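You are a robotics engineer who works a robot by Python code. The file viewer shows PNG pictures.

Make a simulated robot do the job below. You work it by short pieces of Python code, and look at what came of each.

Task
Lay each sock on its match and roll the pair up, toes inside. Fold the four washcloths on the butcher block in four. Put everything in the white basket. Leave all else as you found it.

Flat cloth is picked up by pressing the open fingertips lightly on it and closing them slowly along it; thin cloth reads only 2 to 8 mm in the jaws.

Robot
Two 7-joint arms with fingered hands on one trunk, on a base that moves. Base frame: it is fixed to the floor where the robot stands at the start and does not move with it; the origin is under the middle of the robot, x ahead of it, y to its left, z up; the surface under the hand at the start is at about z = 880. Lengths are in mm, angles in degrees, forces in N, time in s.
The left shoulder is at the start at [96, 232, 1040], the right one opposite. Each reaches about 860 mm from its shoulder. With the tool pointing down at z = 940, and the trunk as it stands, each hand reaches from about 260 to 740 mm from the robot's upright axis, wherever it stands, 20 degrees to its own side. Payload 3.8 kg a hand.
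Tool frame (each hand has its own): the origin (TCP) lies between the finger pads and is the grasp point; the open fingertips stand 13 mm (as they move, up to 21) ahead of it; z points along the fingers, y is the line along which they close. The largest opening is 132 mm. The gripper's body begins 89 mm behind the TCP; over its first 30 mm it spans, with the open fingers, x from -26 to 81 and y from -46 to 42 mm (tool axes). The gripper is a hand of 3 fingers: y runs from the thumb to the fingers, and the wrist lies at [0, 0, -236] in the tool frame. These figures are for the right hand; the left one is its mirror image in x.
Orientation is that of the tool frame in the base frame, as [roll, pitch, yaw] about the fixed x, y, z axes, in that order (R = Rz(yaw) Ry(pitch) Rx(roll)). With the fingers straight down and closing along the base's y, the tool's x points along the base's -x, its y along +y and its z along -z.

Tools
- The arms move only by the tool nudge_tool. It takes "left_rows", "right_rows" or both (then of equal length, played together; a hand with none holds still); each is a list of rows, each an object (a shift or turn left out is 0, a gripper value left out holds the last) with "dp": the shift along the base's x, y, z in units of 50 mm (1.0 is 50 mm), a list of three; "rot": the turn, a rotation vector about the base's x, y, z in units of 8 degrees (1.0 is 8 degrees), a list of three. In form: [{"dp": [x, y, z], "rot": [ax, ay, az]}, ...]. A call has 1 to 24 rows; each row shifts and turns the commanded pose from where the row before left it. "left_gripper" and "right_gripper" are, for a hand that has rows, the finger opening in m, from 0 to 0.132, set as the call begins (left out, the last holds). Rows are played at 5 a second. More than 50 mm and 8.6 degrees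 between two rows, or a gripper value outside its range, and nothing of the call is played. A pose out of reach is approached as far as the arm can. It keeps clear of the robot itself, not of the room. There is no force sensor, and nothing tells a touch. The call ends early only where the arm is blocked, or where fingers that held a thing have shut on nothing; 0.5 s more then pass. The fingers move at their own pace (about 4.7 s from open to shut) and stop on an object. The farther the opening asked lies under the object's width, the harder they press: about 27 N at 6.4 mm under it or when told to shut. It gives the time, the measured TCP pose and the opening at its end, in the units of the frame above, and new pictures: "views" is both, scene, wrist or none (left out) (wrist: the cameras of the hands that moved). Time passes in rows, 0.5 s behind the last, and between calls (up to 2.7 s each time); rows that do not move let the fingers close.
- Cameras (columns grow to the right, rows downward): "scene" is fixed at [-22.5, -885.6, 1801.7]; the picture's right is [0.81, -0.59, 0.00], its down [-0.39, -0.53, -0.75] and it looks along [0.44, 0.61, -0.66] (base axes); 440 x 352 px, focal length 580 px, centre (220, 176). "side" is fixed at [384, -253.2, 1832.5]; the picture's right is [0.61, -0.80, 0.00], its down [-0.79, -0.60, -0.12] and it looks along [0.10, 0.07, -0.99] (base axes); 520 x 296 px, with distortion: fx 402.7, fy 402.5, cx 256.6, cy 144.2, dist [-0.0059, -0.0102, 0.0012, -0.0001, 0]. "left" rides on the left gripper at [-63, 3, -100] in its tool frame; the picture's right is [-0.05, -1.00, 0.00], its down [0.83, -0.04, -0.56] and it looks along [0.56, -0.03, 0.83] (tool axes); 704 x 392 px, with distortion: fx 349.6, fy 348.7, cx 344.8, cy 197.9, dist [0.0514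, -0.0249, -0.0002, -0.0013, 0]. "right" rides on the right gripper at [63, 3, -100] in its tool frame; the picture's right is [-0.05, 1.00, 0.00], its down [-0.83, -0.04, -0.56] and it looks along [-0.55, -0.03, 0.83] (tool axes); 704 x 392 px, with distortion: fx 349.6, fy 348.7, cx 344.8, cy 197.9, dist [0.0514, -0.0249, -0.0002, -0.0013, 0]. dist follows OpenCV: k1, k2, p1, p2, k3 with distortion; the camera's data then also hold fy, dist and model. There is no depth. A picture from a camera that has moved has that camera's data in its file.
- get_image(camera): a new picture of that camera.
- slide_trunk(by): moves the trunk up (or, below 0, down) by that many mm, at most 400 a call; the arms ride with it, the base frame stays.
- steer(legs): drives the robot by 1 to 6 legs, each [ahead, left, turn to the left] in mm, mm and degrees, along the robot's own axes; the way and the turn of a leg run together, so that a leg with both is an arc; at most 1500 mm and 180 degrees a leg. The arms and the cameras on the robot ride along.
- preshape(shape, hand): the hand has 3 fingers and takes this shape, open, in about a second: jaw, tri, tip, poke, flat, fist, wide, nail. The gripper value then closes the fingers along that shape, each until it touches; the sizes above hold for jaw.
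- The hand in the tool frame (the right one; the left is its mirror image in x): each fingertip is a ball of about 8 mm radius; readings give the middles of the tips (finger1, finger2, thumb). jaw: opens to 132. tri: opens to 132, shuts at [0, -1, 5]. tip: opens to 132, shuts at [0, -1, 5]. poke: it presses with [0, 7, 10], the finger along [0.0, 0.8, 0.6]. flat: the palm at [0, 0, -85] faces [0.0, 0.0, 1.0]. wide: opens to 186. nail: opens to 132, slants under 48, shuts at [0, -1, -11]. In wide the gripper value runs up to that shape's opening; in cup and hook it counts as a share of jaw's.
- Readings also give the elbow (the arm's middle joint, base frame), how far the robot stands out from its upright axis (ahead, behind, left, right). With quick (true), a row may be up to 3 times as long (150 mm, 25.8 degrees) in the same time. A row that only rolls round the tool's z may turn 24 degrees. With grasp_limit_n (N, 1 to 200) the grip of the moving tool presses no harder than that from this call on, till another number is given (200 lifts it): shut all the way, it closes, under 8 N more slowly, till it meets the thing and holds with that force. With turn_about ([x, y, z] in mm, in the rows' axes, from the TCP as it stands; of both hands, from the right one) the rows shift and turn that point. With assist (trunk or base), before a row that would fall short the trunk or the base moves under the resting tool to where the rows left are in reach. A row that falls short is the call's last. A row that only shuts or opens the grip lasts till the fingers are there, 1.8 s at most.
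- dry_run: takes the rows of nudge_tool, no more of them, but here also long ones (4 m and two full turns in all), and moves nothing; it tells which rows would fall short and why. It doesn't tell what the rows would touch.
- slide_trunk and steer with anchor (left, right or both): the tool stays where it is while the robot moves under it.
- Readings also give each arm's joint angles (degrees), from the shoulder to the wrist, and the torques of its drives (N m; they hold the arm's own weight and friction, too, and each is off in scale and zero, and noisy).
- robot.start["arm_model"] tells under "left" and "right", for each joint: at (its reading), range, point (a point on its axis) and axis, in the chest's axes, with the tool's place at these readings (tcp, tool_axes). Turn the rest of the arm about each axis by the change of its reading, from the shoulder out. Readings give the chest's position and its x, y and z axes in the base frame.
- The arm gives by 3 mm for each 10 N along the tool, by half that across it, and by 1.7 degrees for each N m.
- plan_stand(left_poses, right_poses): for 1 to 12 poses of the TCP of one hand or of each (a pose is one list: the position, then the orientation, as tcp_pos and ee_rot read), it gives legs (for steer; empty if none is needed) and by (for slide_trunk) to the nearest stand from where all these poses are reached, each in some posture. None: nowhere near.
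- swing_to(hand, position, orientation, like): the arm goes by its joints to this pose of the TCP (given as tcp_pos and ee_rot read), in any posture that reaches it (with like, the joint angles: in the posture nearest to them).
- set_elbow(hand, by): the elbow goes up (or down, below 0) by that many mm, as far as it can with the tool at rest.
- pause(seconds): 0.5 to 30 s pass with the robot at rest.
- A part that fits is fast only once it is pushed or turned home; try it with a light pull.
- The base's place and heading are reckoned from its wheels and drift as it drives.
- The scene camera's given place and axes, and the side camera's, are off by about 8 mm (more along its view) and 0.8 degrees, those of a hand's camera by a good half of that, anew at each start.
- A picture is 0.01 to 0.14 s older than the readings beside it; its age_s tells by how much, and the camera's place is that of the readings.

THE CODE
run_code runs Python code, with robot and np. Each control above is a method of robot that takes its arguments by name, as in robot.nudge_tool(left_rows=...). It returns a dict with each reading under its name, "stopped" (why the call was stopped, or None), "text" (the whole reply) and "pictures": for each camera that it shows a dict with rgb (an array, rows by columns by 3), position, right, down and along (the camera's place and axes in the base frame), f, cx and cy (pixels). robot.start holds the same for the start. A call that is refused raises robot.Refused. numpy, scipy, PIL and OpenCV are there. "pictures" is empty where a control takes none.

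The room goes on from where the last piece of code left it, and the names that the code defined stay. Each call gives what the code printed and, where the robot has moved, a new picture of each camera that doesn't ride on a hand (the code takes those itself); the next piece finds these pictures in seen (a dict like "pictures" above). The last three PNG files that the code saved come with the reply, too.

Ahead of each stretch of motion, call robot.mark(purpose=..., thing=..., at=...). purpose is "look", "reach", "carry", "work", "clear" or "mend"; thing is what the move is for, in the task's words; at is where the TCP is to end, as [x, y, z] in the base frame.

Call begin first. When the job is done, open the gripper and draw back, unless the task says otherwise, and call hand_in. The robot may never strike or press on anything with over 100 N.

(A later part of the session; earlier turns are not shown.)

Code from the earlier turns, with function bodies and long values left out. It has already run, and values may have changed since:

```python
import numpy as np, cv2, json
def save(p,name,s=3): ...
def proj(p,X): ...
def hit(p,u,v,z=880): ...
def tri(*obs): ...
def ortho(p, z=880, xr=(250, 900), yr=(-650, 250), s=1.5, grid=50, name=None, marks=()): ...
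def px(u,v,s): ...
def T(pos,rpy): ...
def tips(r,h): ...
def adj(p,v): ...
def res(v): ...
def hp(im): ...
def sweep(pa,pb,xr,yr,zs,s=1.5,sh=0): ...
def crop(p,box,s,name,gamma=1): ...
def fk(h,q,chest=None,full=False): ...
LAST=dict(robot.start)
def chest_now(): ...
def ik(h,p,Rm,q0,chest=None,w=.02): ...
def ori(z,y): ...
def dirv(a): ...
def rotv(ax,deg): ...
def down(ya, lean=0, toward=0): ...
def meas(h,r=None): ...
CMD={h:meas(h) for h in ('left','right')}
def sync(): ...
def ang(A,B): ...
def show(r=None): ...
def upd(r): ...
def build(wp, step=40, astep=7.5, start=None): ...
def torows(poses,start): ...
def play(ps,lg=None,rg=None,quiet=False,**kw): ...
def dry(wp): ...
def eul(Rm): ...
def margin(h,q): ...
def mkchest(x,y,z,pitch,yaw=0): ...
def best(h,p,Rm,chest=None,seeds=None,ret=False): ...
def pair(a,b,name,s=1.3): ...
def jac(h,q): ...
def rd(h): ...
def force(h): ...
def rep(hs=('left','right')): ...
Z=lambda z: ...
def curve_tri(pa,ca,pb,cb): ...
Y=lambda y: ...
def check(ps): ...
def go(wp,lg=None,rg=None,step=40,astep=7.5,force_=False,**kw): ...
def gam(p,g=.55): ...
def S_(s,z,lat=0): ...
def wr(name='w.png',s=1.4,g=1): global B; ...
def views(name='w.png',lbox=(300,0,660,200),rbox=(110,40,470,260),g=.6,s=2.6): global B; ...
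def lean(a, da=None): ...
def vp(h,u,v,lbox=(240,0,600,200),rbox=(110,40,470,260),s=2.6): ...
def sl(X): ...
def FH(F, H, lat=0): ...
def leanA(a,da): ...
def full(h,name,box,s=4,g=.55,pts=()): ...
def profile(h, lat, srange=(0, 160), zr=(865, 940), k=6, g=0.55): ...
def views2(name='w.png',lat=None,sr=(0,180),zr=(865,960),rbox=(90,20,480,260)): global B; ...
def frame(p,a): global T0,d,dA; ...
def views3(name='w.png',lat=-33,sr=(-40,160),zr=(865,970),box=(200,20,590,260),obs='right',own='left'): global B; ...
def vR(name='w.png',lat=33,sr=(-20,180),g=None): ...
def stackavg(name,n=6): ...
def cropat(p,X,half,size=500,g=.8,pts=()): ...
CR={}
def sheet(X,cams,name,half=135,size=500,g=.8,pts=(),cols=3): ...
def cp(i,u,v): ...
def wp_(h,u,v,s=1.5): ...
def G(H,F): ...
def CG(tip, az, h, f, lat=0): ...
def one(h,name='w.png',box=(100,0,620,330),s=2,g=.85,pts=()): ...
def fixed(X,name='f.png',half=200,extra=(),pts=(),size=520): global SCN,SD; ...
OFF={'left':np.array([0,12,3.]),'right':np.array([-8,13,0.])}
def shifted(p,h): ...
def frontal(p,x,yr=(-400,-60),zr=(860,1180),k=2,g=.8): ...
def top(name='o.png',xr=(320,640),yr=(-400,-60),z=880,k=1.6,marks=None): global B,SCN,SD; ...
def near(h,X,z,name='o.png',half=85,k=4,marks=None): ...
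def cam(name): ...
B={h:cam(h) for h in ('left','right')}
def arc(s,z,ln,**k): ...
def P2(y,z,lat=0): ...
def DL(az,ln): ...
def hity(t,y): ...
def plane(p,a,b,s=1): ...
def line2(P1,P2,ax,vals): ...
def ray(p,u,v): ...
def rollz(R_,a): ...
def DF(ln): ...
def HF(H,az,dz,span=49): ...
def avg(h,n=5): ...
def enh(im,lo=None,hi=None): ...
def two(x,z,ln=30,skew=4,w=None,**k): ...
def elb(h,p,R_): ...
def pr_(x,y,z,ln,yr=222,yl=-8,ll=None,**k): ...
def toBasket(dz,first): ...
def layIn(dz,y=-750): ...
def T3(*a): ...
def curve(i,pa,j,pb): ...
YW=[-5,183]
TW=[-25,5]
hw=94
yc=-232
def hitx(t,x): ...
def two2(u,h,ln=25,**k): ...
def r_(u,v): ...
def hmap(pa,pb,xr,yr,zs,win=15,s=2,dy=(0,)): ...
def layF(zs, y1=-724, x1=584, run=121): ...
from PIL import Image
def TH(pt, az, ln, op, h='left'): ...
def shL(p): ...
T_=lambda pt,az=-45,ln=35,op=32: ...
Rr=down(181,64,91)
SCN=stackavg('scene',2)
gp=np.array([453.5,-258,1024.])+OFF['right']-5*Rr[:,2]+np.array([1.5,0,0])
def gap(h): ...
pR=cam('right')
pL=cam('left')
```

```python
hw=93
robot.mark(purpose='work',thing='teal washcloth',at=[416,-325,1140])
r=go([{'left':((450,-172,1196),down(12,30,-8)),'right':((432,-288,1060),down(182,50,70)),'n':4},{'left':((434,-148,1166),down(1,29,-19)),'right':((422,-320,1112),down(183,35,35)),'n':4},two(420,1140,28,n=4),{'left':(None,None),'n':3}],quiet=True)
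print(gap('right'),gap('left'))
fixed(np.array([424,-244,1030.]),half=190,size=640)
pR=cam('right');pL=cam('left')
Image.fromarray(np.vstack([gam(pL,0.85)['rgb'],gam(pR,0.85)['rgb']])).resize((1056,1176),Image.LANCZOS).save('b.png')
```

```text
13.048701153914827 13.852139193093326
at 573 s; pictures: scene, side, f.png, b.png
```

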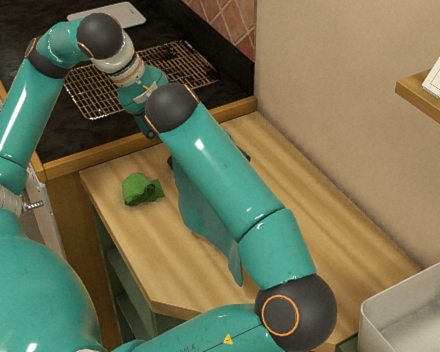

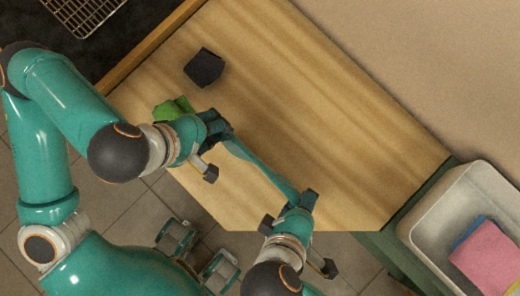

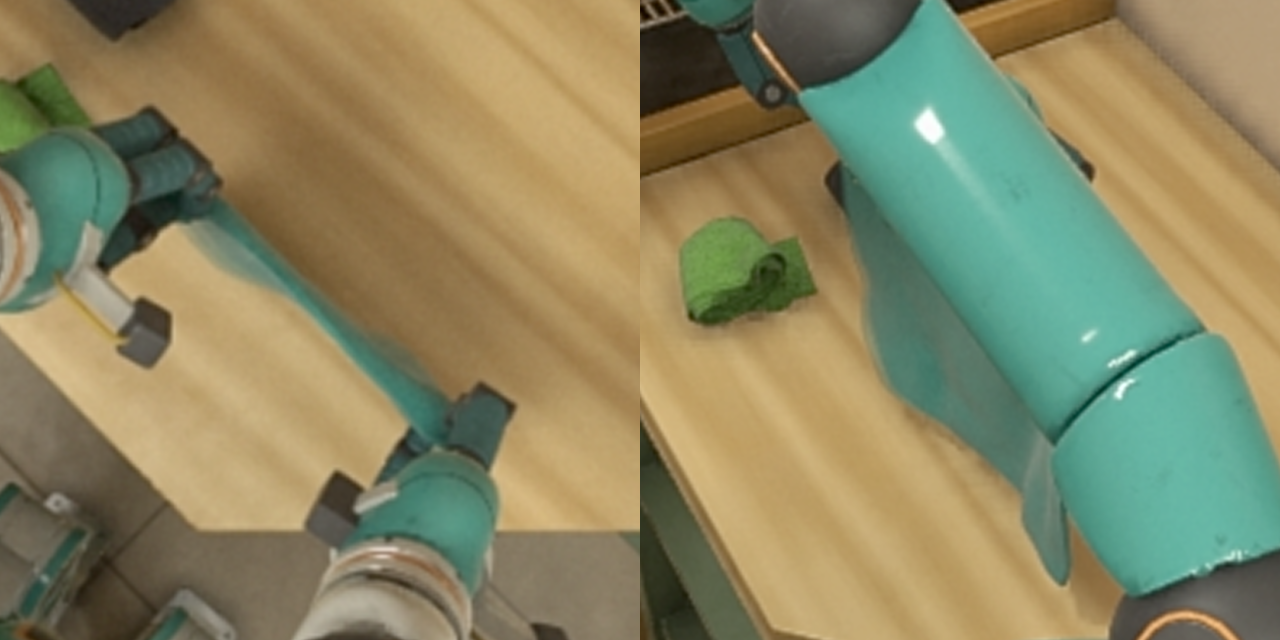

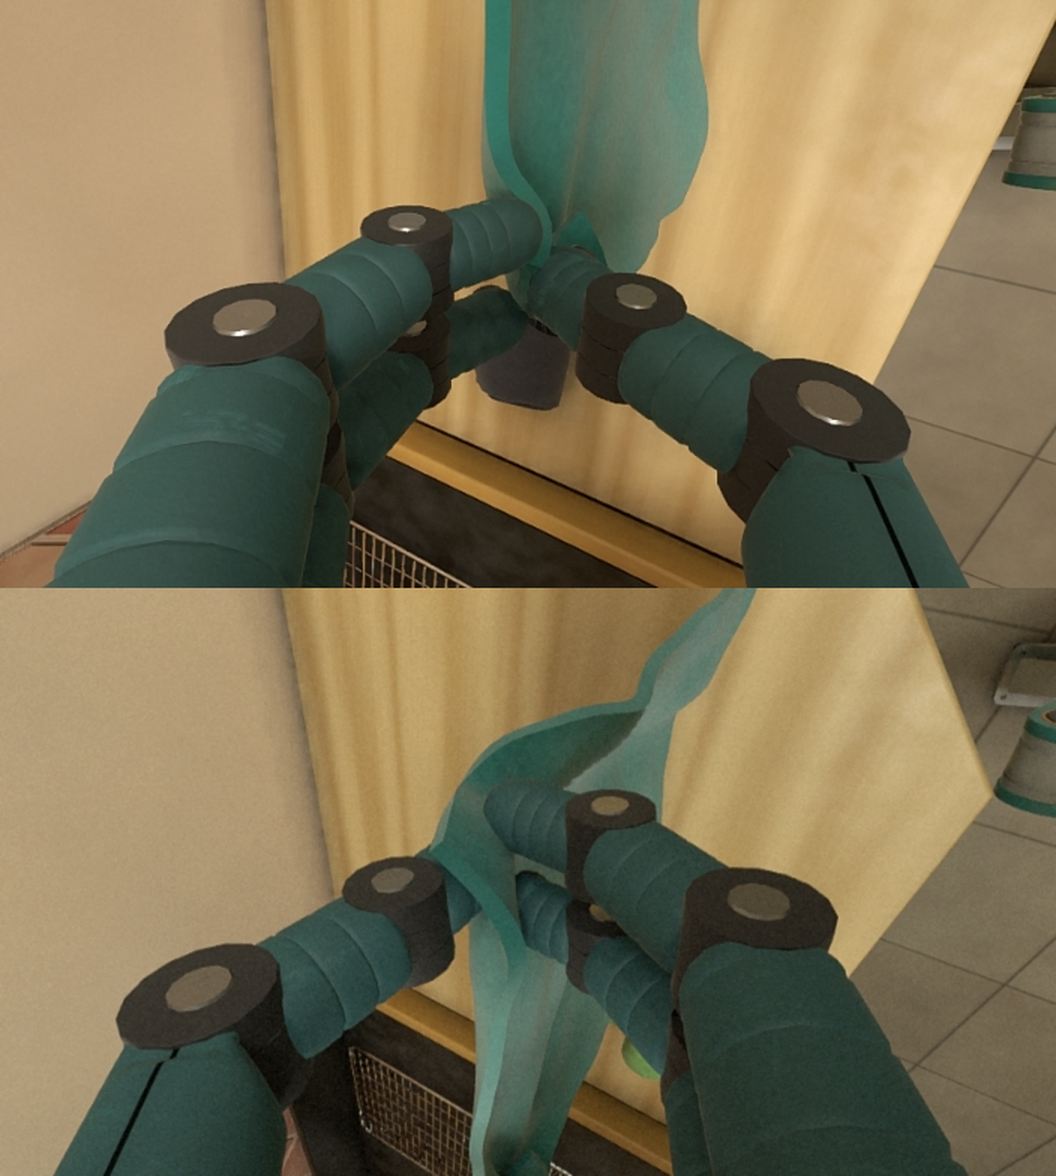

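```python
robot.mark(purpose='work',thing='teal washcloth',at=[536,-325,1019])
r=go([two(418,1121,28,n=2),two(448,1095,28,n=3),two(492,1059,28,n=3),two(540,1019,28,n=3)],quiet=True)
print(gap('right'),gap('left'))
top('a.png',xr=(330,640),yr=(-420,-60),z=880,k=1.6)
```

```text
13.048065543811898 13.850365777188166
at 576 s; pictures: scene, side, a.png
```

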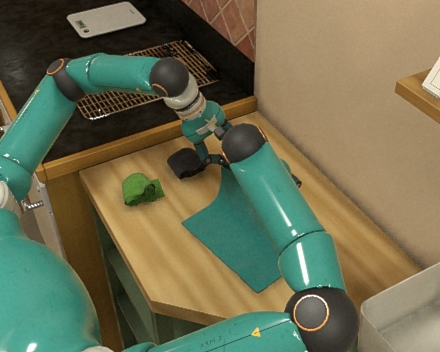

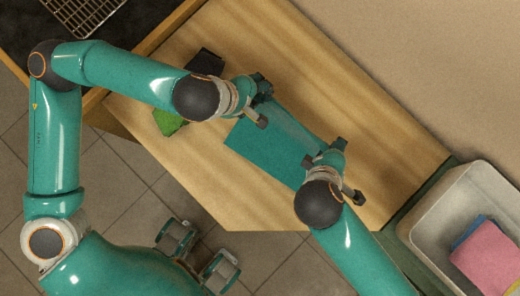

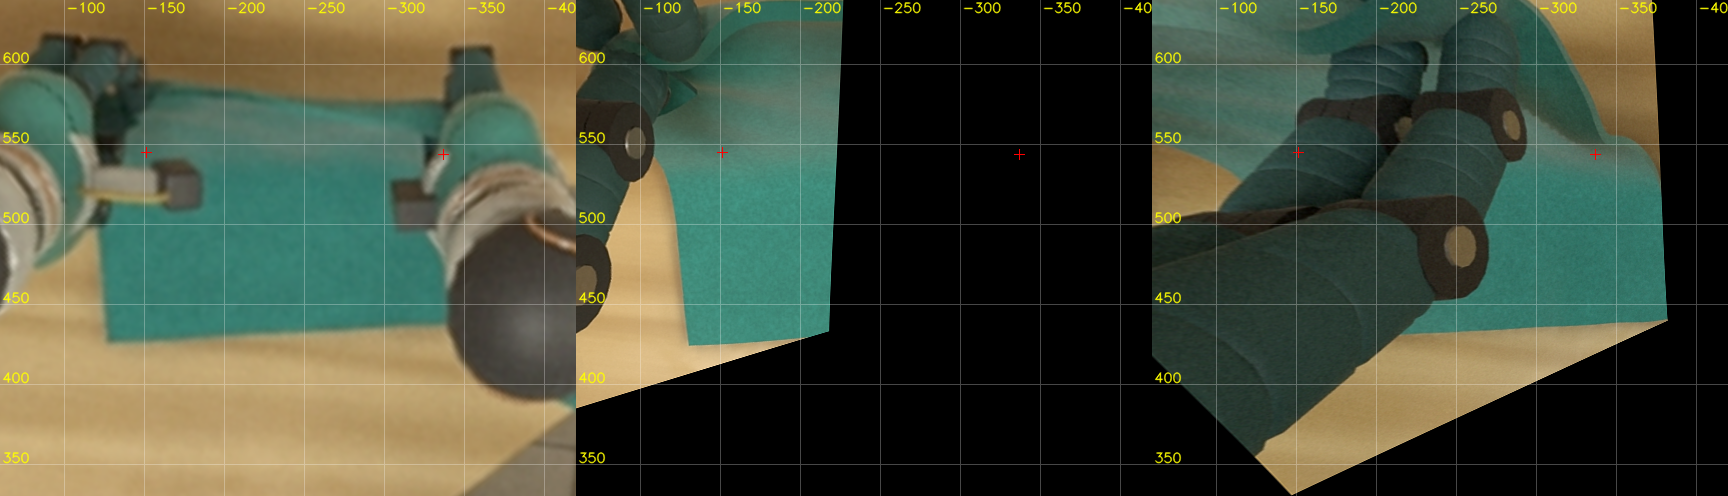

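```python
Image.fromarray(ortho(gam(SCN,.85),879,(380,520),(-420,-90),3,grid=20)).save('a.png')
cL=np.array([425.5,-128.5,0]);cR=np.array([440.5,-382,0])
e_=(cL-cR)/np.linalg.norm(cL-cR);u_=np.array([e_[1],-e_[0],0]);azE=np.degrees(np.arctan2(e_[1],e_[0]));print(e_,u_,azE)
tL=cL-34*e_+40*u_+np.array(OFF['left'])+Z(877);tR=cR+29*e_+35*u_+np.array(OFF['right'])+Z(876)
print(tL,tR)
```

```text
[-0.05906828  0.99825394  0.        ] [0.99825394 0.05906828 0.        ] 93.38633432878369
[ 467.43847934 -148.07790289  880.        ] [ 465.72590792 -337.98324578  876.        ]
at 576 s; pictures: a.png
```

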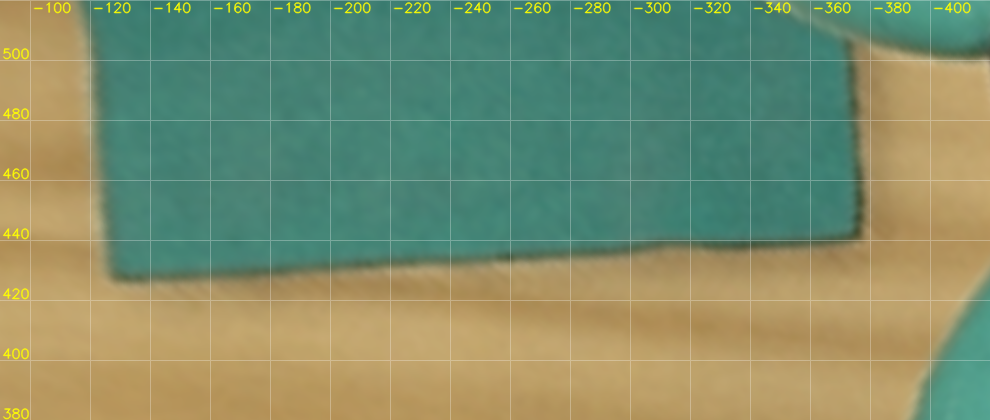

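```python
robot.mark(purpose='work',thing='teal washcloth',at=[466,-338,900])
tR=tR+np.array([0,1,0])
r=go([two2(72,114,27,n=2),two2(45,88,26,n=2),two2(17,56,25,n=2),two2(0,34,25,n=2),two2(0,25,25,n=2)],quiet=True)
print(gap('right'),gap('left'))
top('a.png',xr=(380,600),yr=(-420,-90),z=882,k=1.8)
pR=B['right'];pL=B['left']
Image.fromarray(np.vstack([gam(pL,0.85)['rgb'],gam(pR,0.85)['rgb']])).resize((1056,1176),Image.LANCZOS).save('b.png')
```

```text
13.04988088110299 13.853406116603601
at 578 s; pictures: scene, side, a.png, b.png
```

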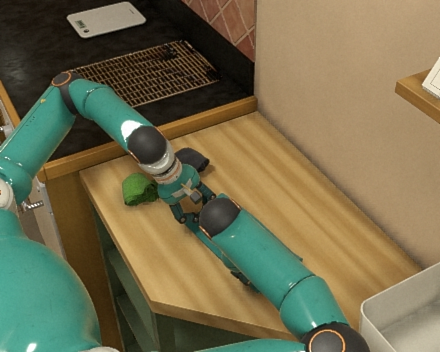

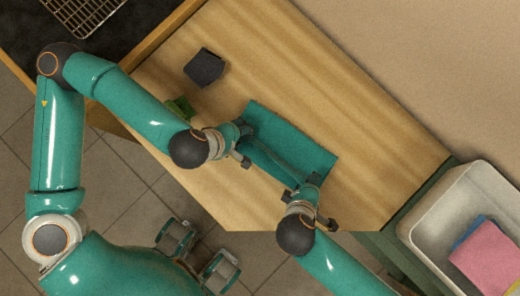

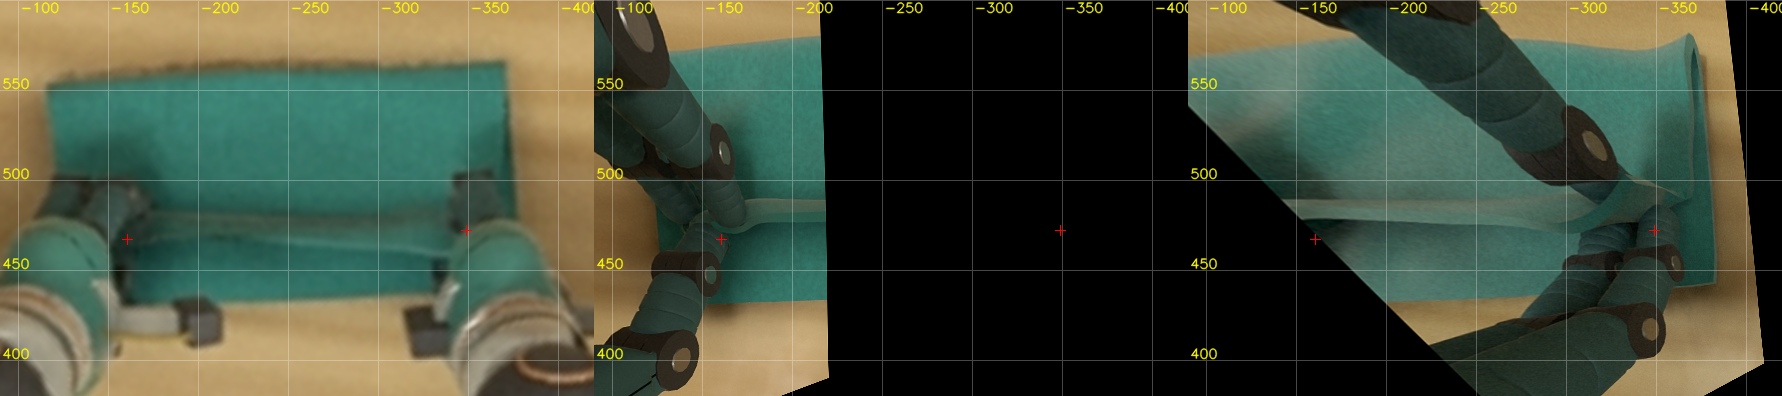

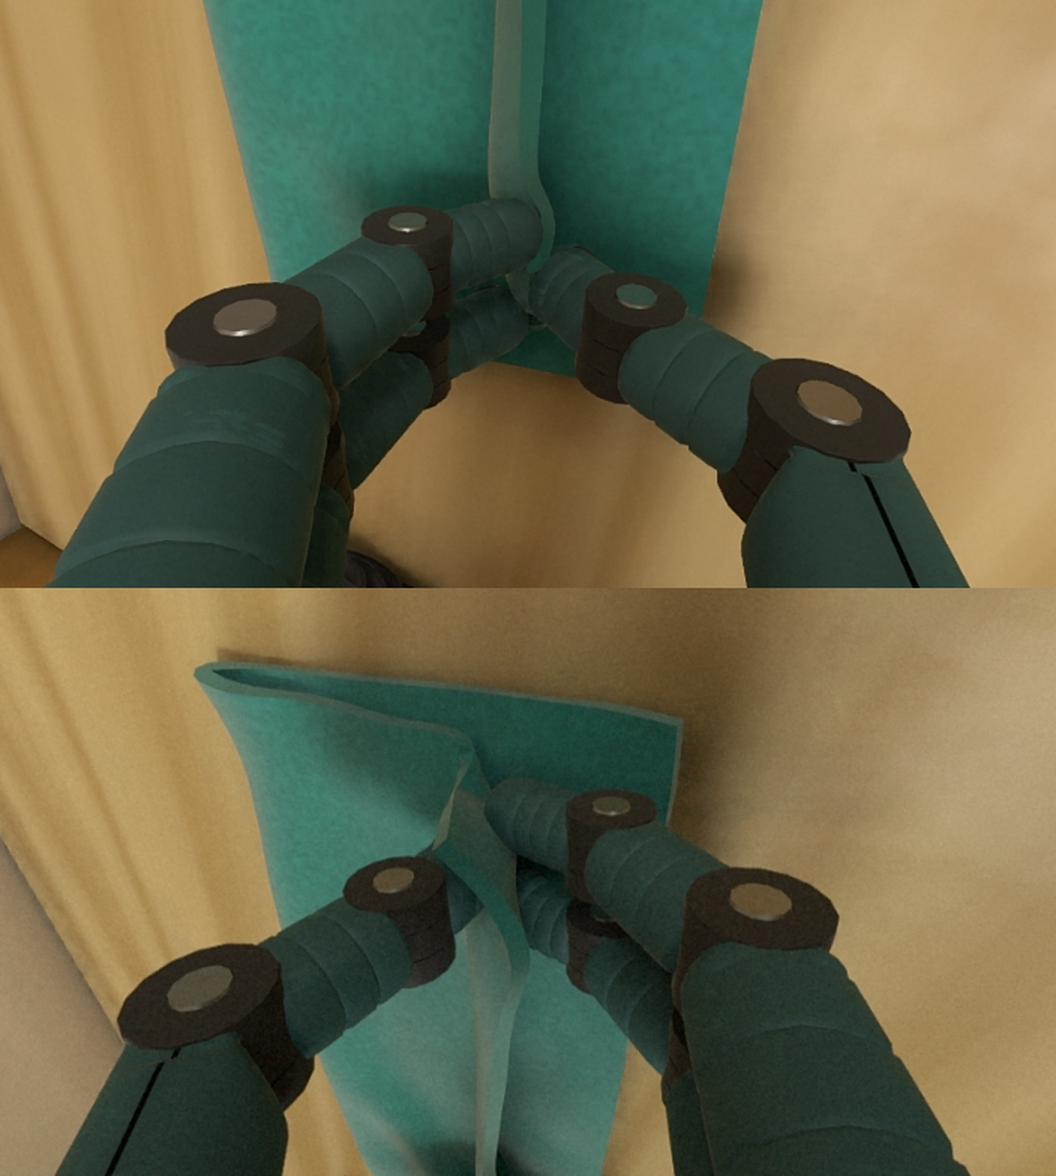

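```python
r=go([two2(-6,25,25,n=2)],quiet=True)
robot.mark(purpose='clear',thing='teal washcloth',at=[440,-340,960])
r=go([two2(-6,25,25,n=2),two2(-6,32,25,n=4),two2(-24,43,25,n=2),two2(-30,80,25,n=2),two2(-30,120,22,n=1)],lg=30,rg=34,grasp_limit_n=200,quiet=True)
top('a.png',xr=(380,600),yr=(-420,-90),z=883,k=1.8)
pR=B['right'];pL=B['left']
Image.fromarray(np.vstack([gam(pL,0.85)['rgb'],gam(pR,0.85)['rgb']])).resize((1056,1176),Image.LANCZOS).save('b.png')
```

```text
at 583 s; pictures: scene, side, a.png, b.png
```

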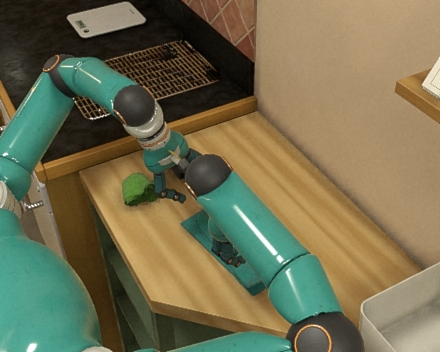

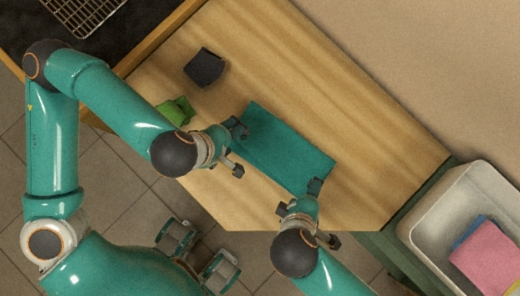

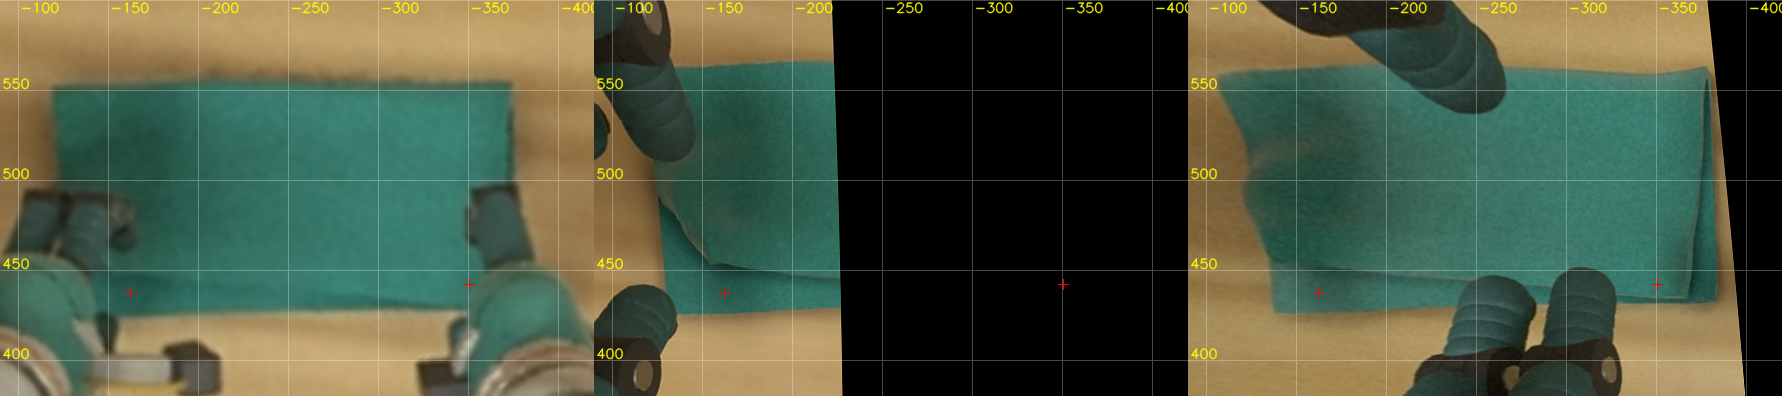

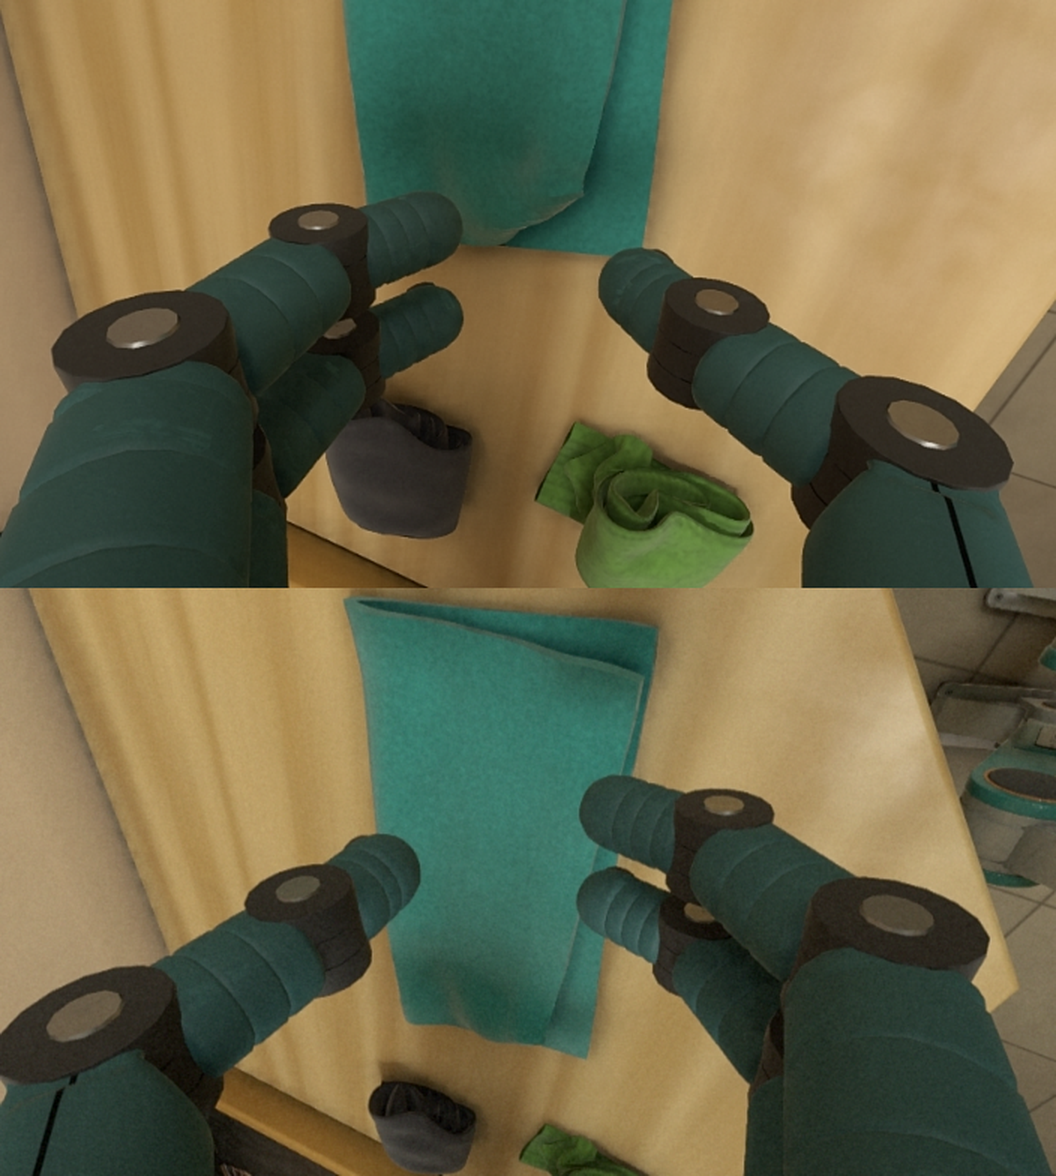

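```python
elb('left',np.array([340,150,1110.]),down(15,20,20))
M=np.array([494,-246,0.])+np.array(OFF['right'])
(pM,RM),oM=CG(M,270.5,(-26,887.5),(26,887.5));print(pM,oM)
robot.mark(purpose='reach',thing='teal washcloth',at=[float(x) for x in pM.round()])
r=go([{'left':((410,-40,1065),down(4,22,-10)),'right':((460,-290,995),down(228,11,5))},{'left':((340,150,1110),down(15,20,20)),'right':(pM+Z(45),RM)}],rg=36,astep=12,quick=True,grasp_limit_n=200)
top('a.png',xr=(380,600),yr=(-420,-90),z=883,k=1.8)
```

```text
left [ 340.  150. 1110.] q [  78.  131.   -4.  115.  -55.  101. -130.] minmargin 14.0 err 0.0 elbow [  48.  279. 1197.]
[ 486.00872654 -233.99996192  892.        ] 35.999999999999986
DRY 10 rows: left hand would fall short: row 10 (row 10: joint 1, 6 at its end (1 is at the shoulder); short by 34.0 mm and 2.0 degrees; another posture of the arm reaches the last pose; with assist the robot looks for a place from which the rows are in reach) | left fingertips at the last pose, as now bent (base frame): [[366.0, 144.0, 1113.0], [359.0, 167.0, 1114.0], [319.0, 144.0, 1099.0]]
Traceback (most recent call last):
  File "code240", line 5, in <module>
    r=go([{'left':((410,-40,1065),down(4,22,-10)),'right':((460,-290,995),down(228,11,5))},{'left':((340,150,1110),down(15,20,20)),'right':(pM+Z(45),RM)}],rg=36,astep=12,quick=True,grasp_limit_n=200)
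  File "code18", line 14, in go
    if not force_ and not check(ps): raise RuntimeError('not reachable, nothing moved')
                                     ^^^^^^^^^^^^^^^^^^^^^^^^^^^^^^^^^^^^^^^^^^^^^^^^^^
RuntimeError: not reachable, nothing moved
at 583 s; pictures: scene, side
```

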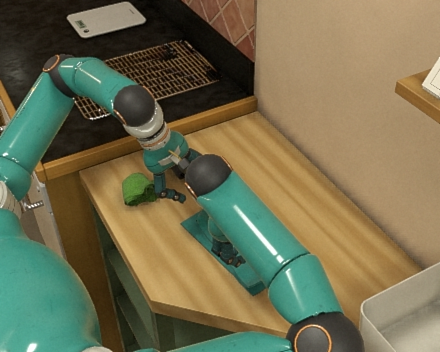

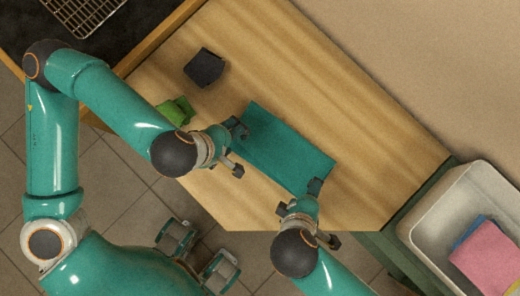

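```python
r=go([{'left':((420,-30,1055),down(6,30,-5)),'right':((460,-290,995),down(228,11,5))},{'left':((400,165,1095),down(25,38,25)),'right':(pM+Z(45),RM)}],rg=36,astep=12,quick=True,grasp_limit_n=200)
top('a.png',xr=(380,600),yr=(-420,-90),z=883,k=1.8)
```

```text
t 585.5 stopped: None base [-17.0, -228.3, 0.1] chest [35.3, -225.3, 1023.5]
  left [ 399.8  165.  1096. ] err [-0.2  0.   1. ] 0.1 open 29.2 q [129, 113, -48, 128, -83, 107, -111] tq [4.58, -0.87, 3.4, -2.99]
  right [ 484.7 -233.7  938. ] err [-1.3  0.3  1. ] 0.3 open 35.4 q [133, 44, -73, 89, -74, 98, -14] tq [13.52, 3.08, 8.93, -1.46]
at 586 s; pictures: scene, side, a.png
```

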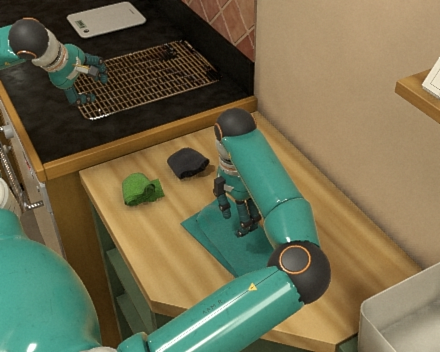

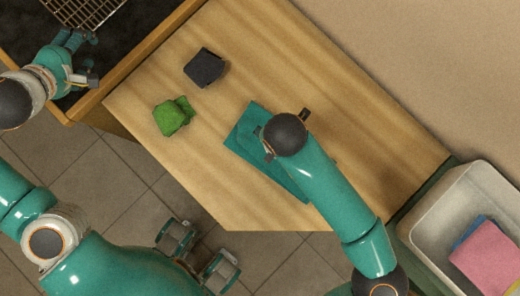

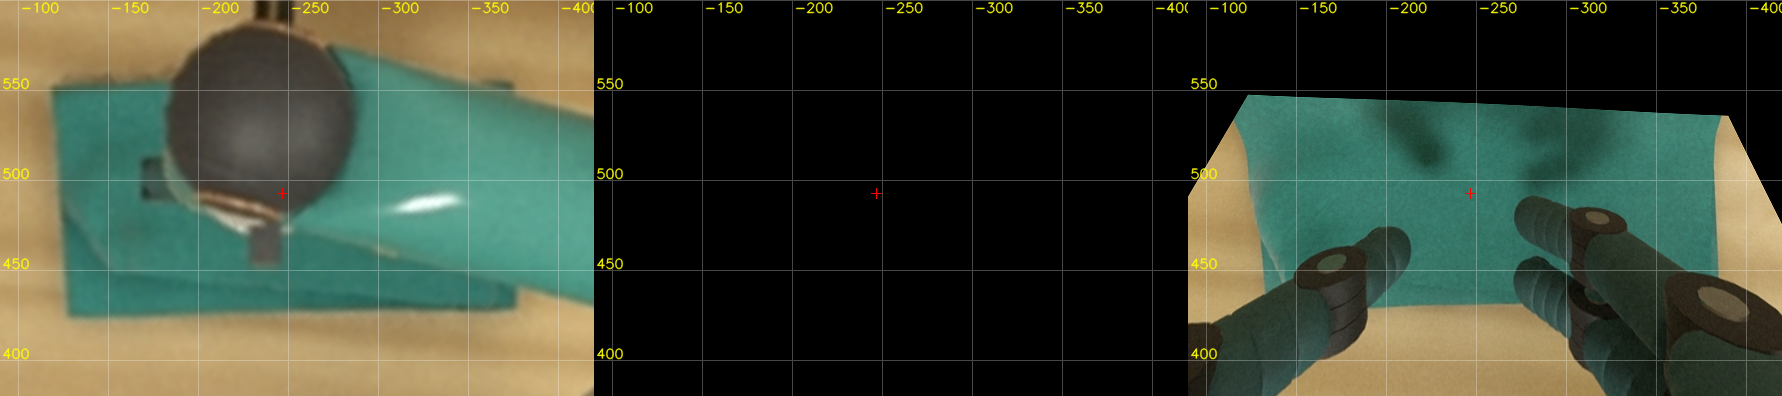

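```python
r=go([{'right':(pM+Z(12),RM)},{'right':(pM,RM),'n':2}],quiet=True)
r=go([{'right':(pM,RM),'n':8}],rg=0,grasp_limit_n=25,quiet=True)
print(gap('right'))
one('right','a.png',box=(0,0,704,392))
```

```text
16.84987271841234
at 590 s; pictures: scene, side, a.png
```

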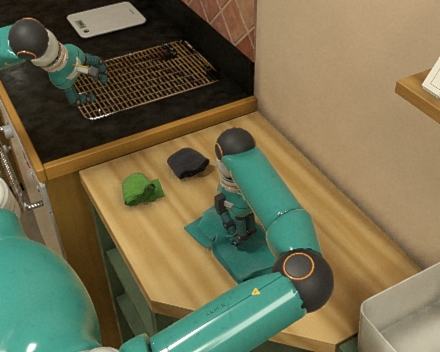

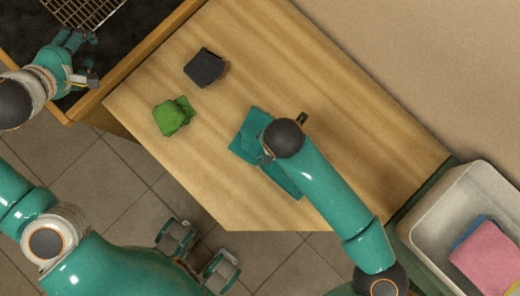

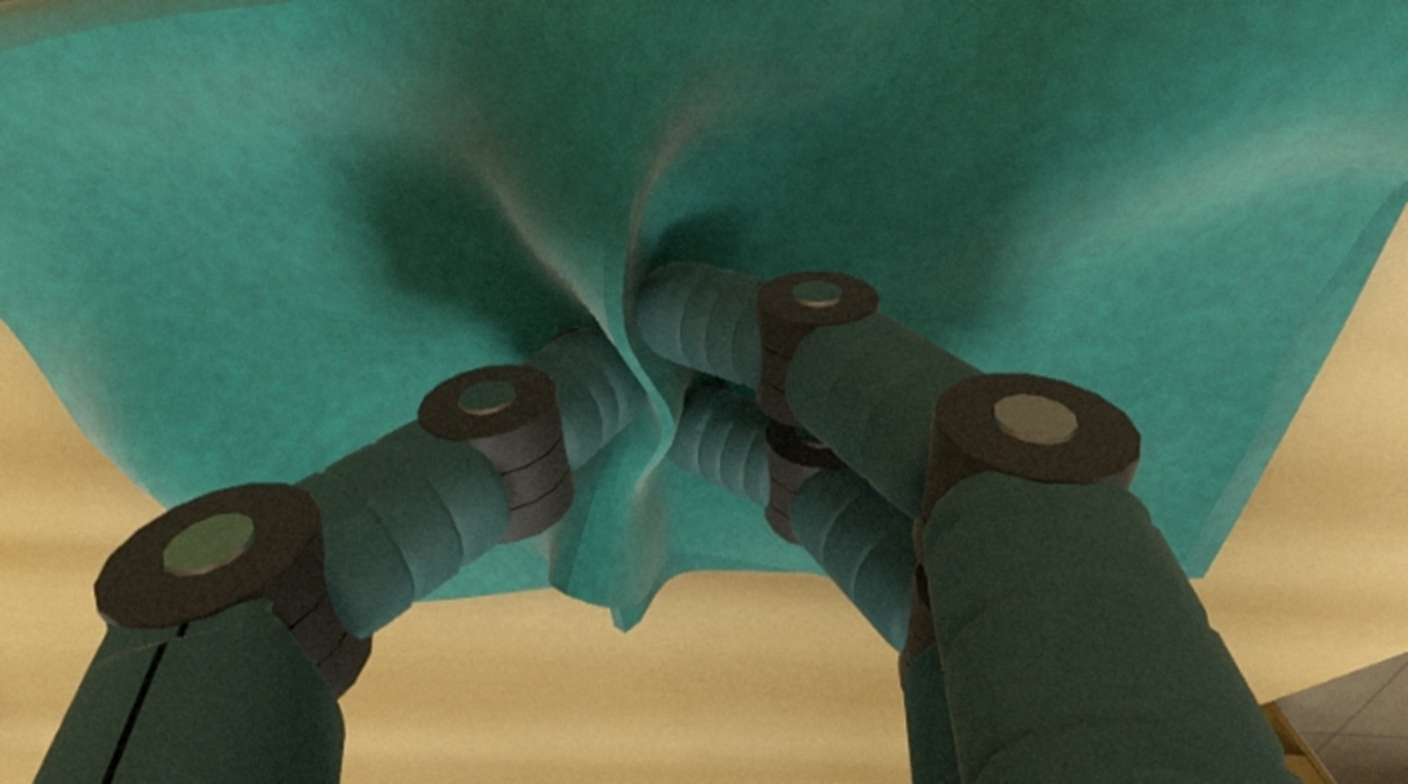

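```python
robot.mark(purpose='work',thing='teal washcloth',at=[482,-380,908])
r=go([{'right':(pM+Z(16),RM),'n':2},{'right':(pM+Z(55),RM),'n':2}],quiet=True)
print(gap('right'))
fixed(np.array([494,-246,910.]),half=150,size=640)
one('right','a.png',box=(0,0,704,392))
```

```text
16.850143749581225
at 591 s; pictures: scene, side, f.png, a.png
```

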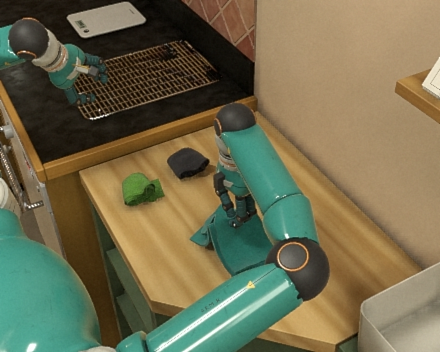

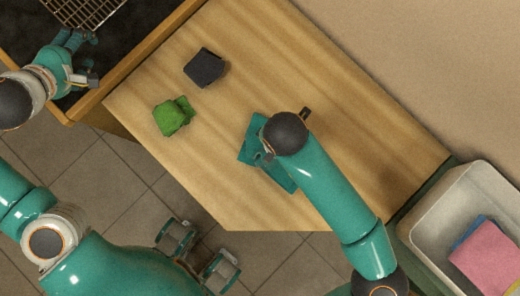

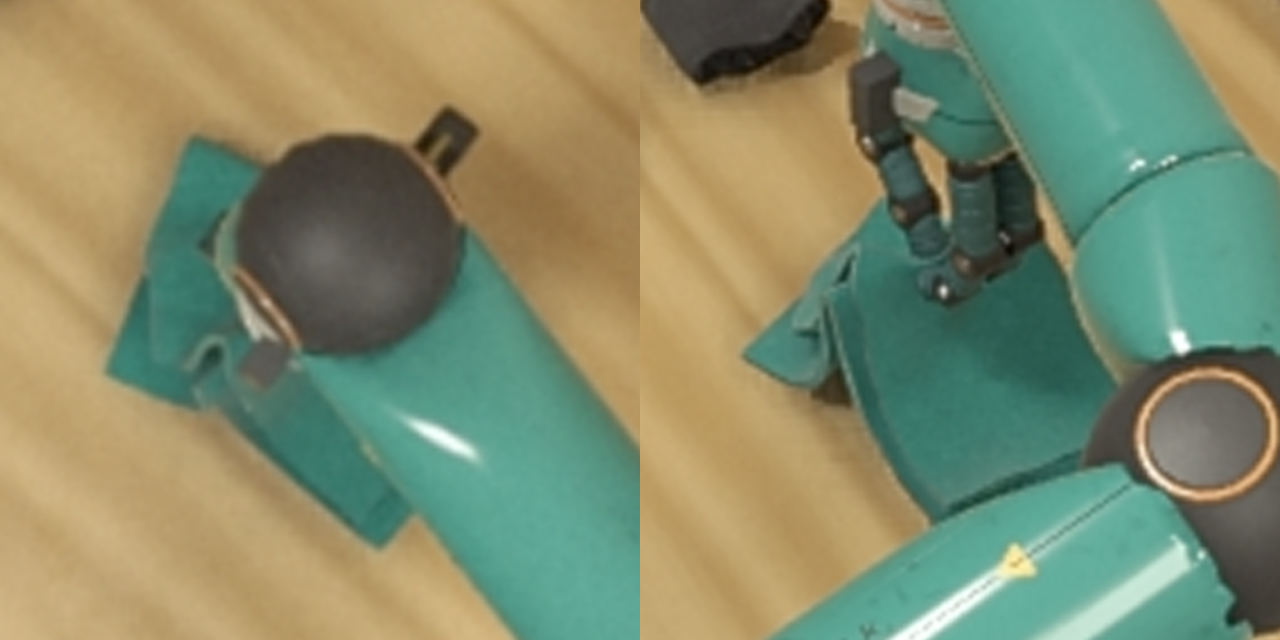

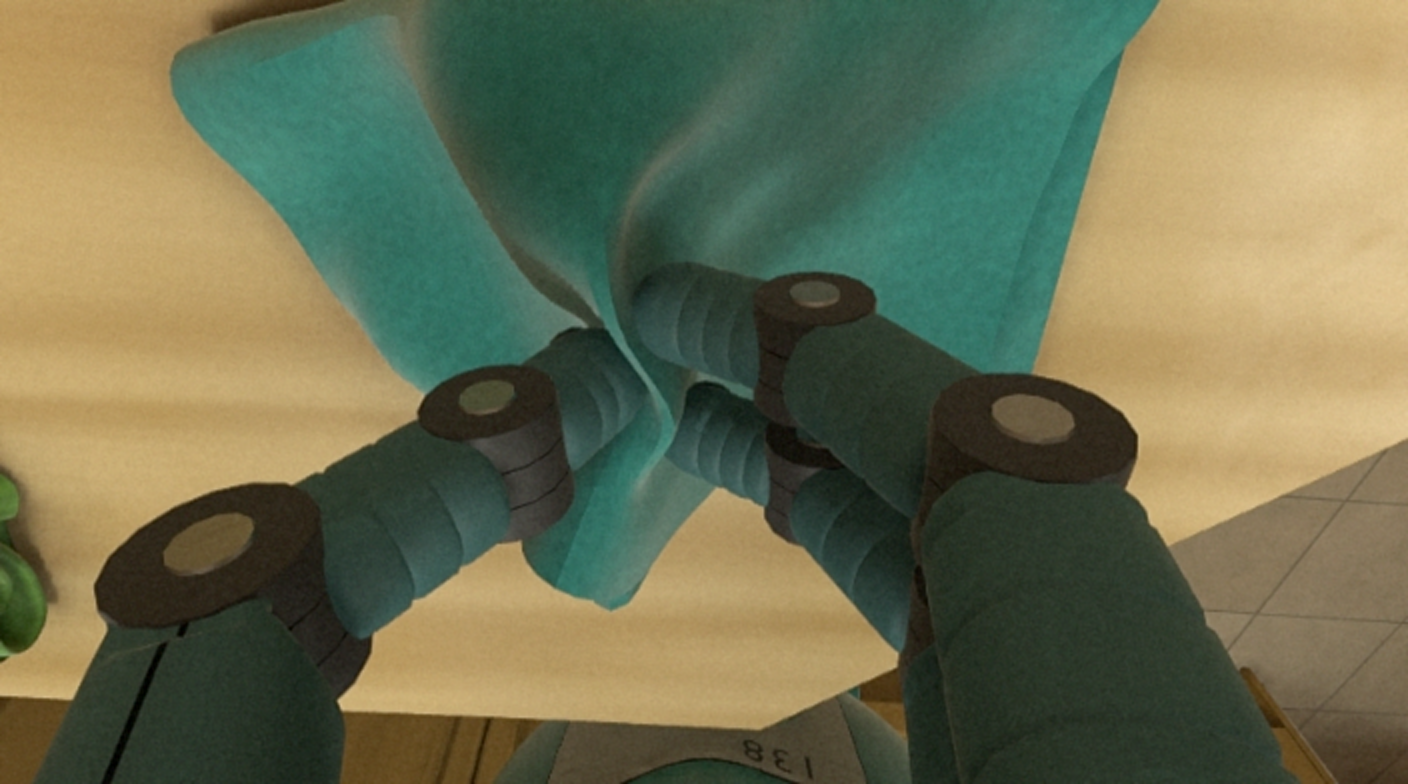

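```python
r=go([{'right':(pM+Z(100),RM),'n':2},{'right':(pM+Z(140),RM),'n':3}],quiet=True)
print(gap('right'))
fixed(np.array([494,-246,970.]),half=130,size=640)
one('right','a.png',box=(0,0,704,392))
```

```text
16.85006163393291
at 595 s; pictures: scene, side, f.png, a.png
```

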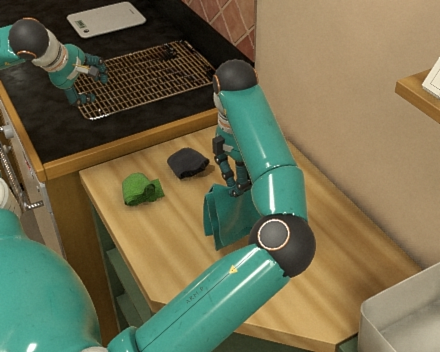

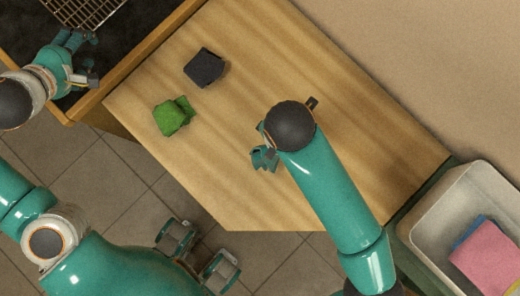

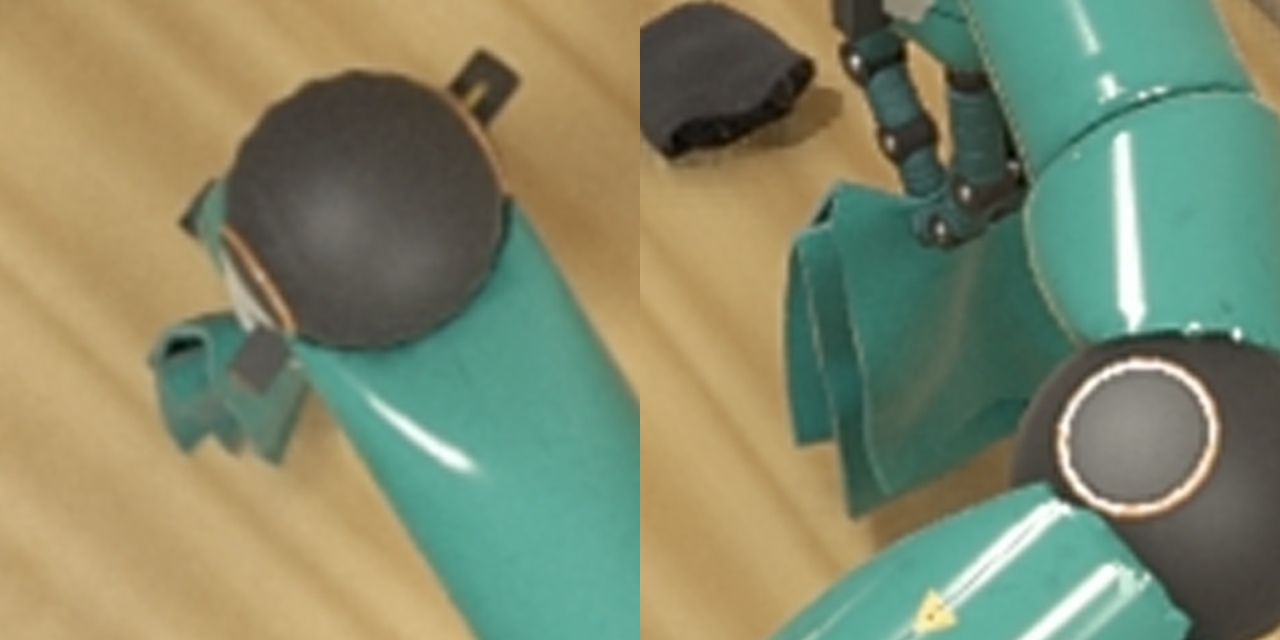

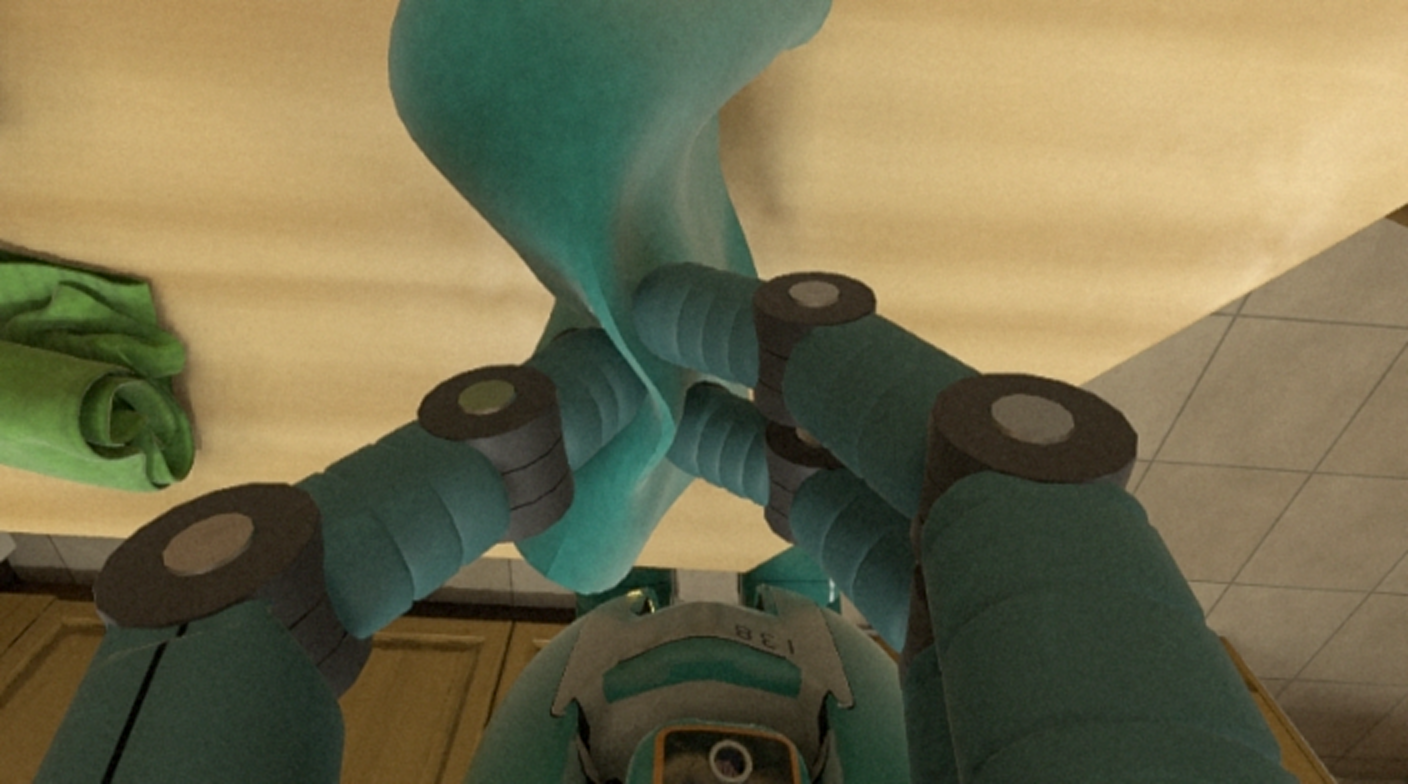

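```python
print('left inner',T3((0,192,452),(1,797,445)))
print('right inner',T3((0,240,456),(1,853,518)),T3((0,277,464),(1,853,518)))
print('right outer',T3((0,277,464),(1,888,493)),T3((0,240,456),(1,888,493)))
print('apex',T3((0,150,360),(1,797,238)),T3((0,205,335),(1,838,182)))
```

```text
left inner (array([ 420., -235.,  935.]), array([1.2, 1.2]))
right inner (array([ 434., -253.,  897.]), array([0.4, 0.4])) (array([ 434., -264.,  908.]), array([7.3, 7.3]))
right outer (array([ 440., -268.,  922.]), array([0.3, 0.3])) (array([ 439., -257.,  911.]), array([7.2, 7.2]))
apex (array([ 439., -206., 1017.]), array([3.3, 3.3])) (array([ 455., -217., 1047.]), array([0.9, 0.9]))
at 595 s; pictures: none, as the robot has not moved
```

```python
r=go([{'right':((486,-240,1015),DL(-90,5)),'n':2},{'right':((486,-268,1003),DL(-90,13)),'n':2},{'right':((486,-300,977),DL(-90,22)),'n':2},{'right':((486,-330,944),DL(-90,30)),'n':2},{'right':((486,-352,910),DL(-90,36)),'n':2}],quiet=True)
print(gap('right'))
top('a.png',xr=(390,600),yr=(-420,-180),z=890,k=2.4)
fixed(np.array([494,-310,900.]),half=130,size=640)
one('right','b.png',box=(0,0,704,392))
```

```text
15.450586192845165
at 597 s; pictures: scene, side, a.png, f.png, b.png
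```

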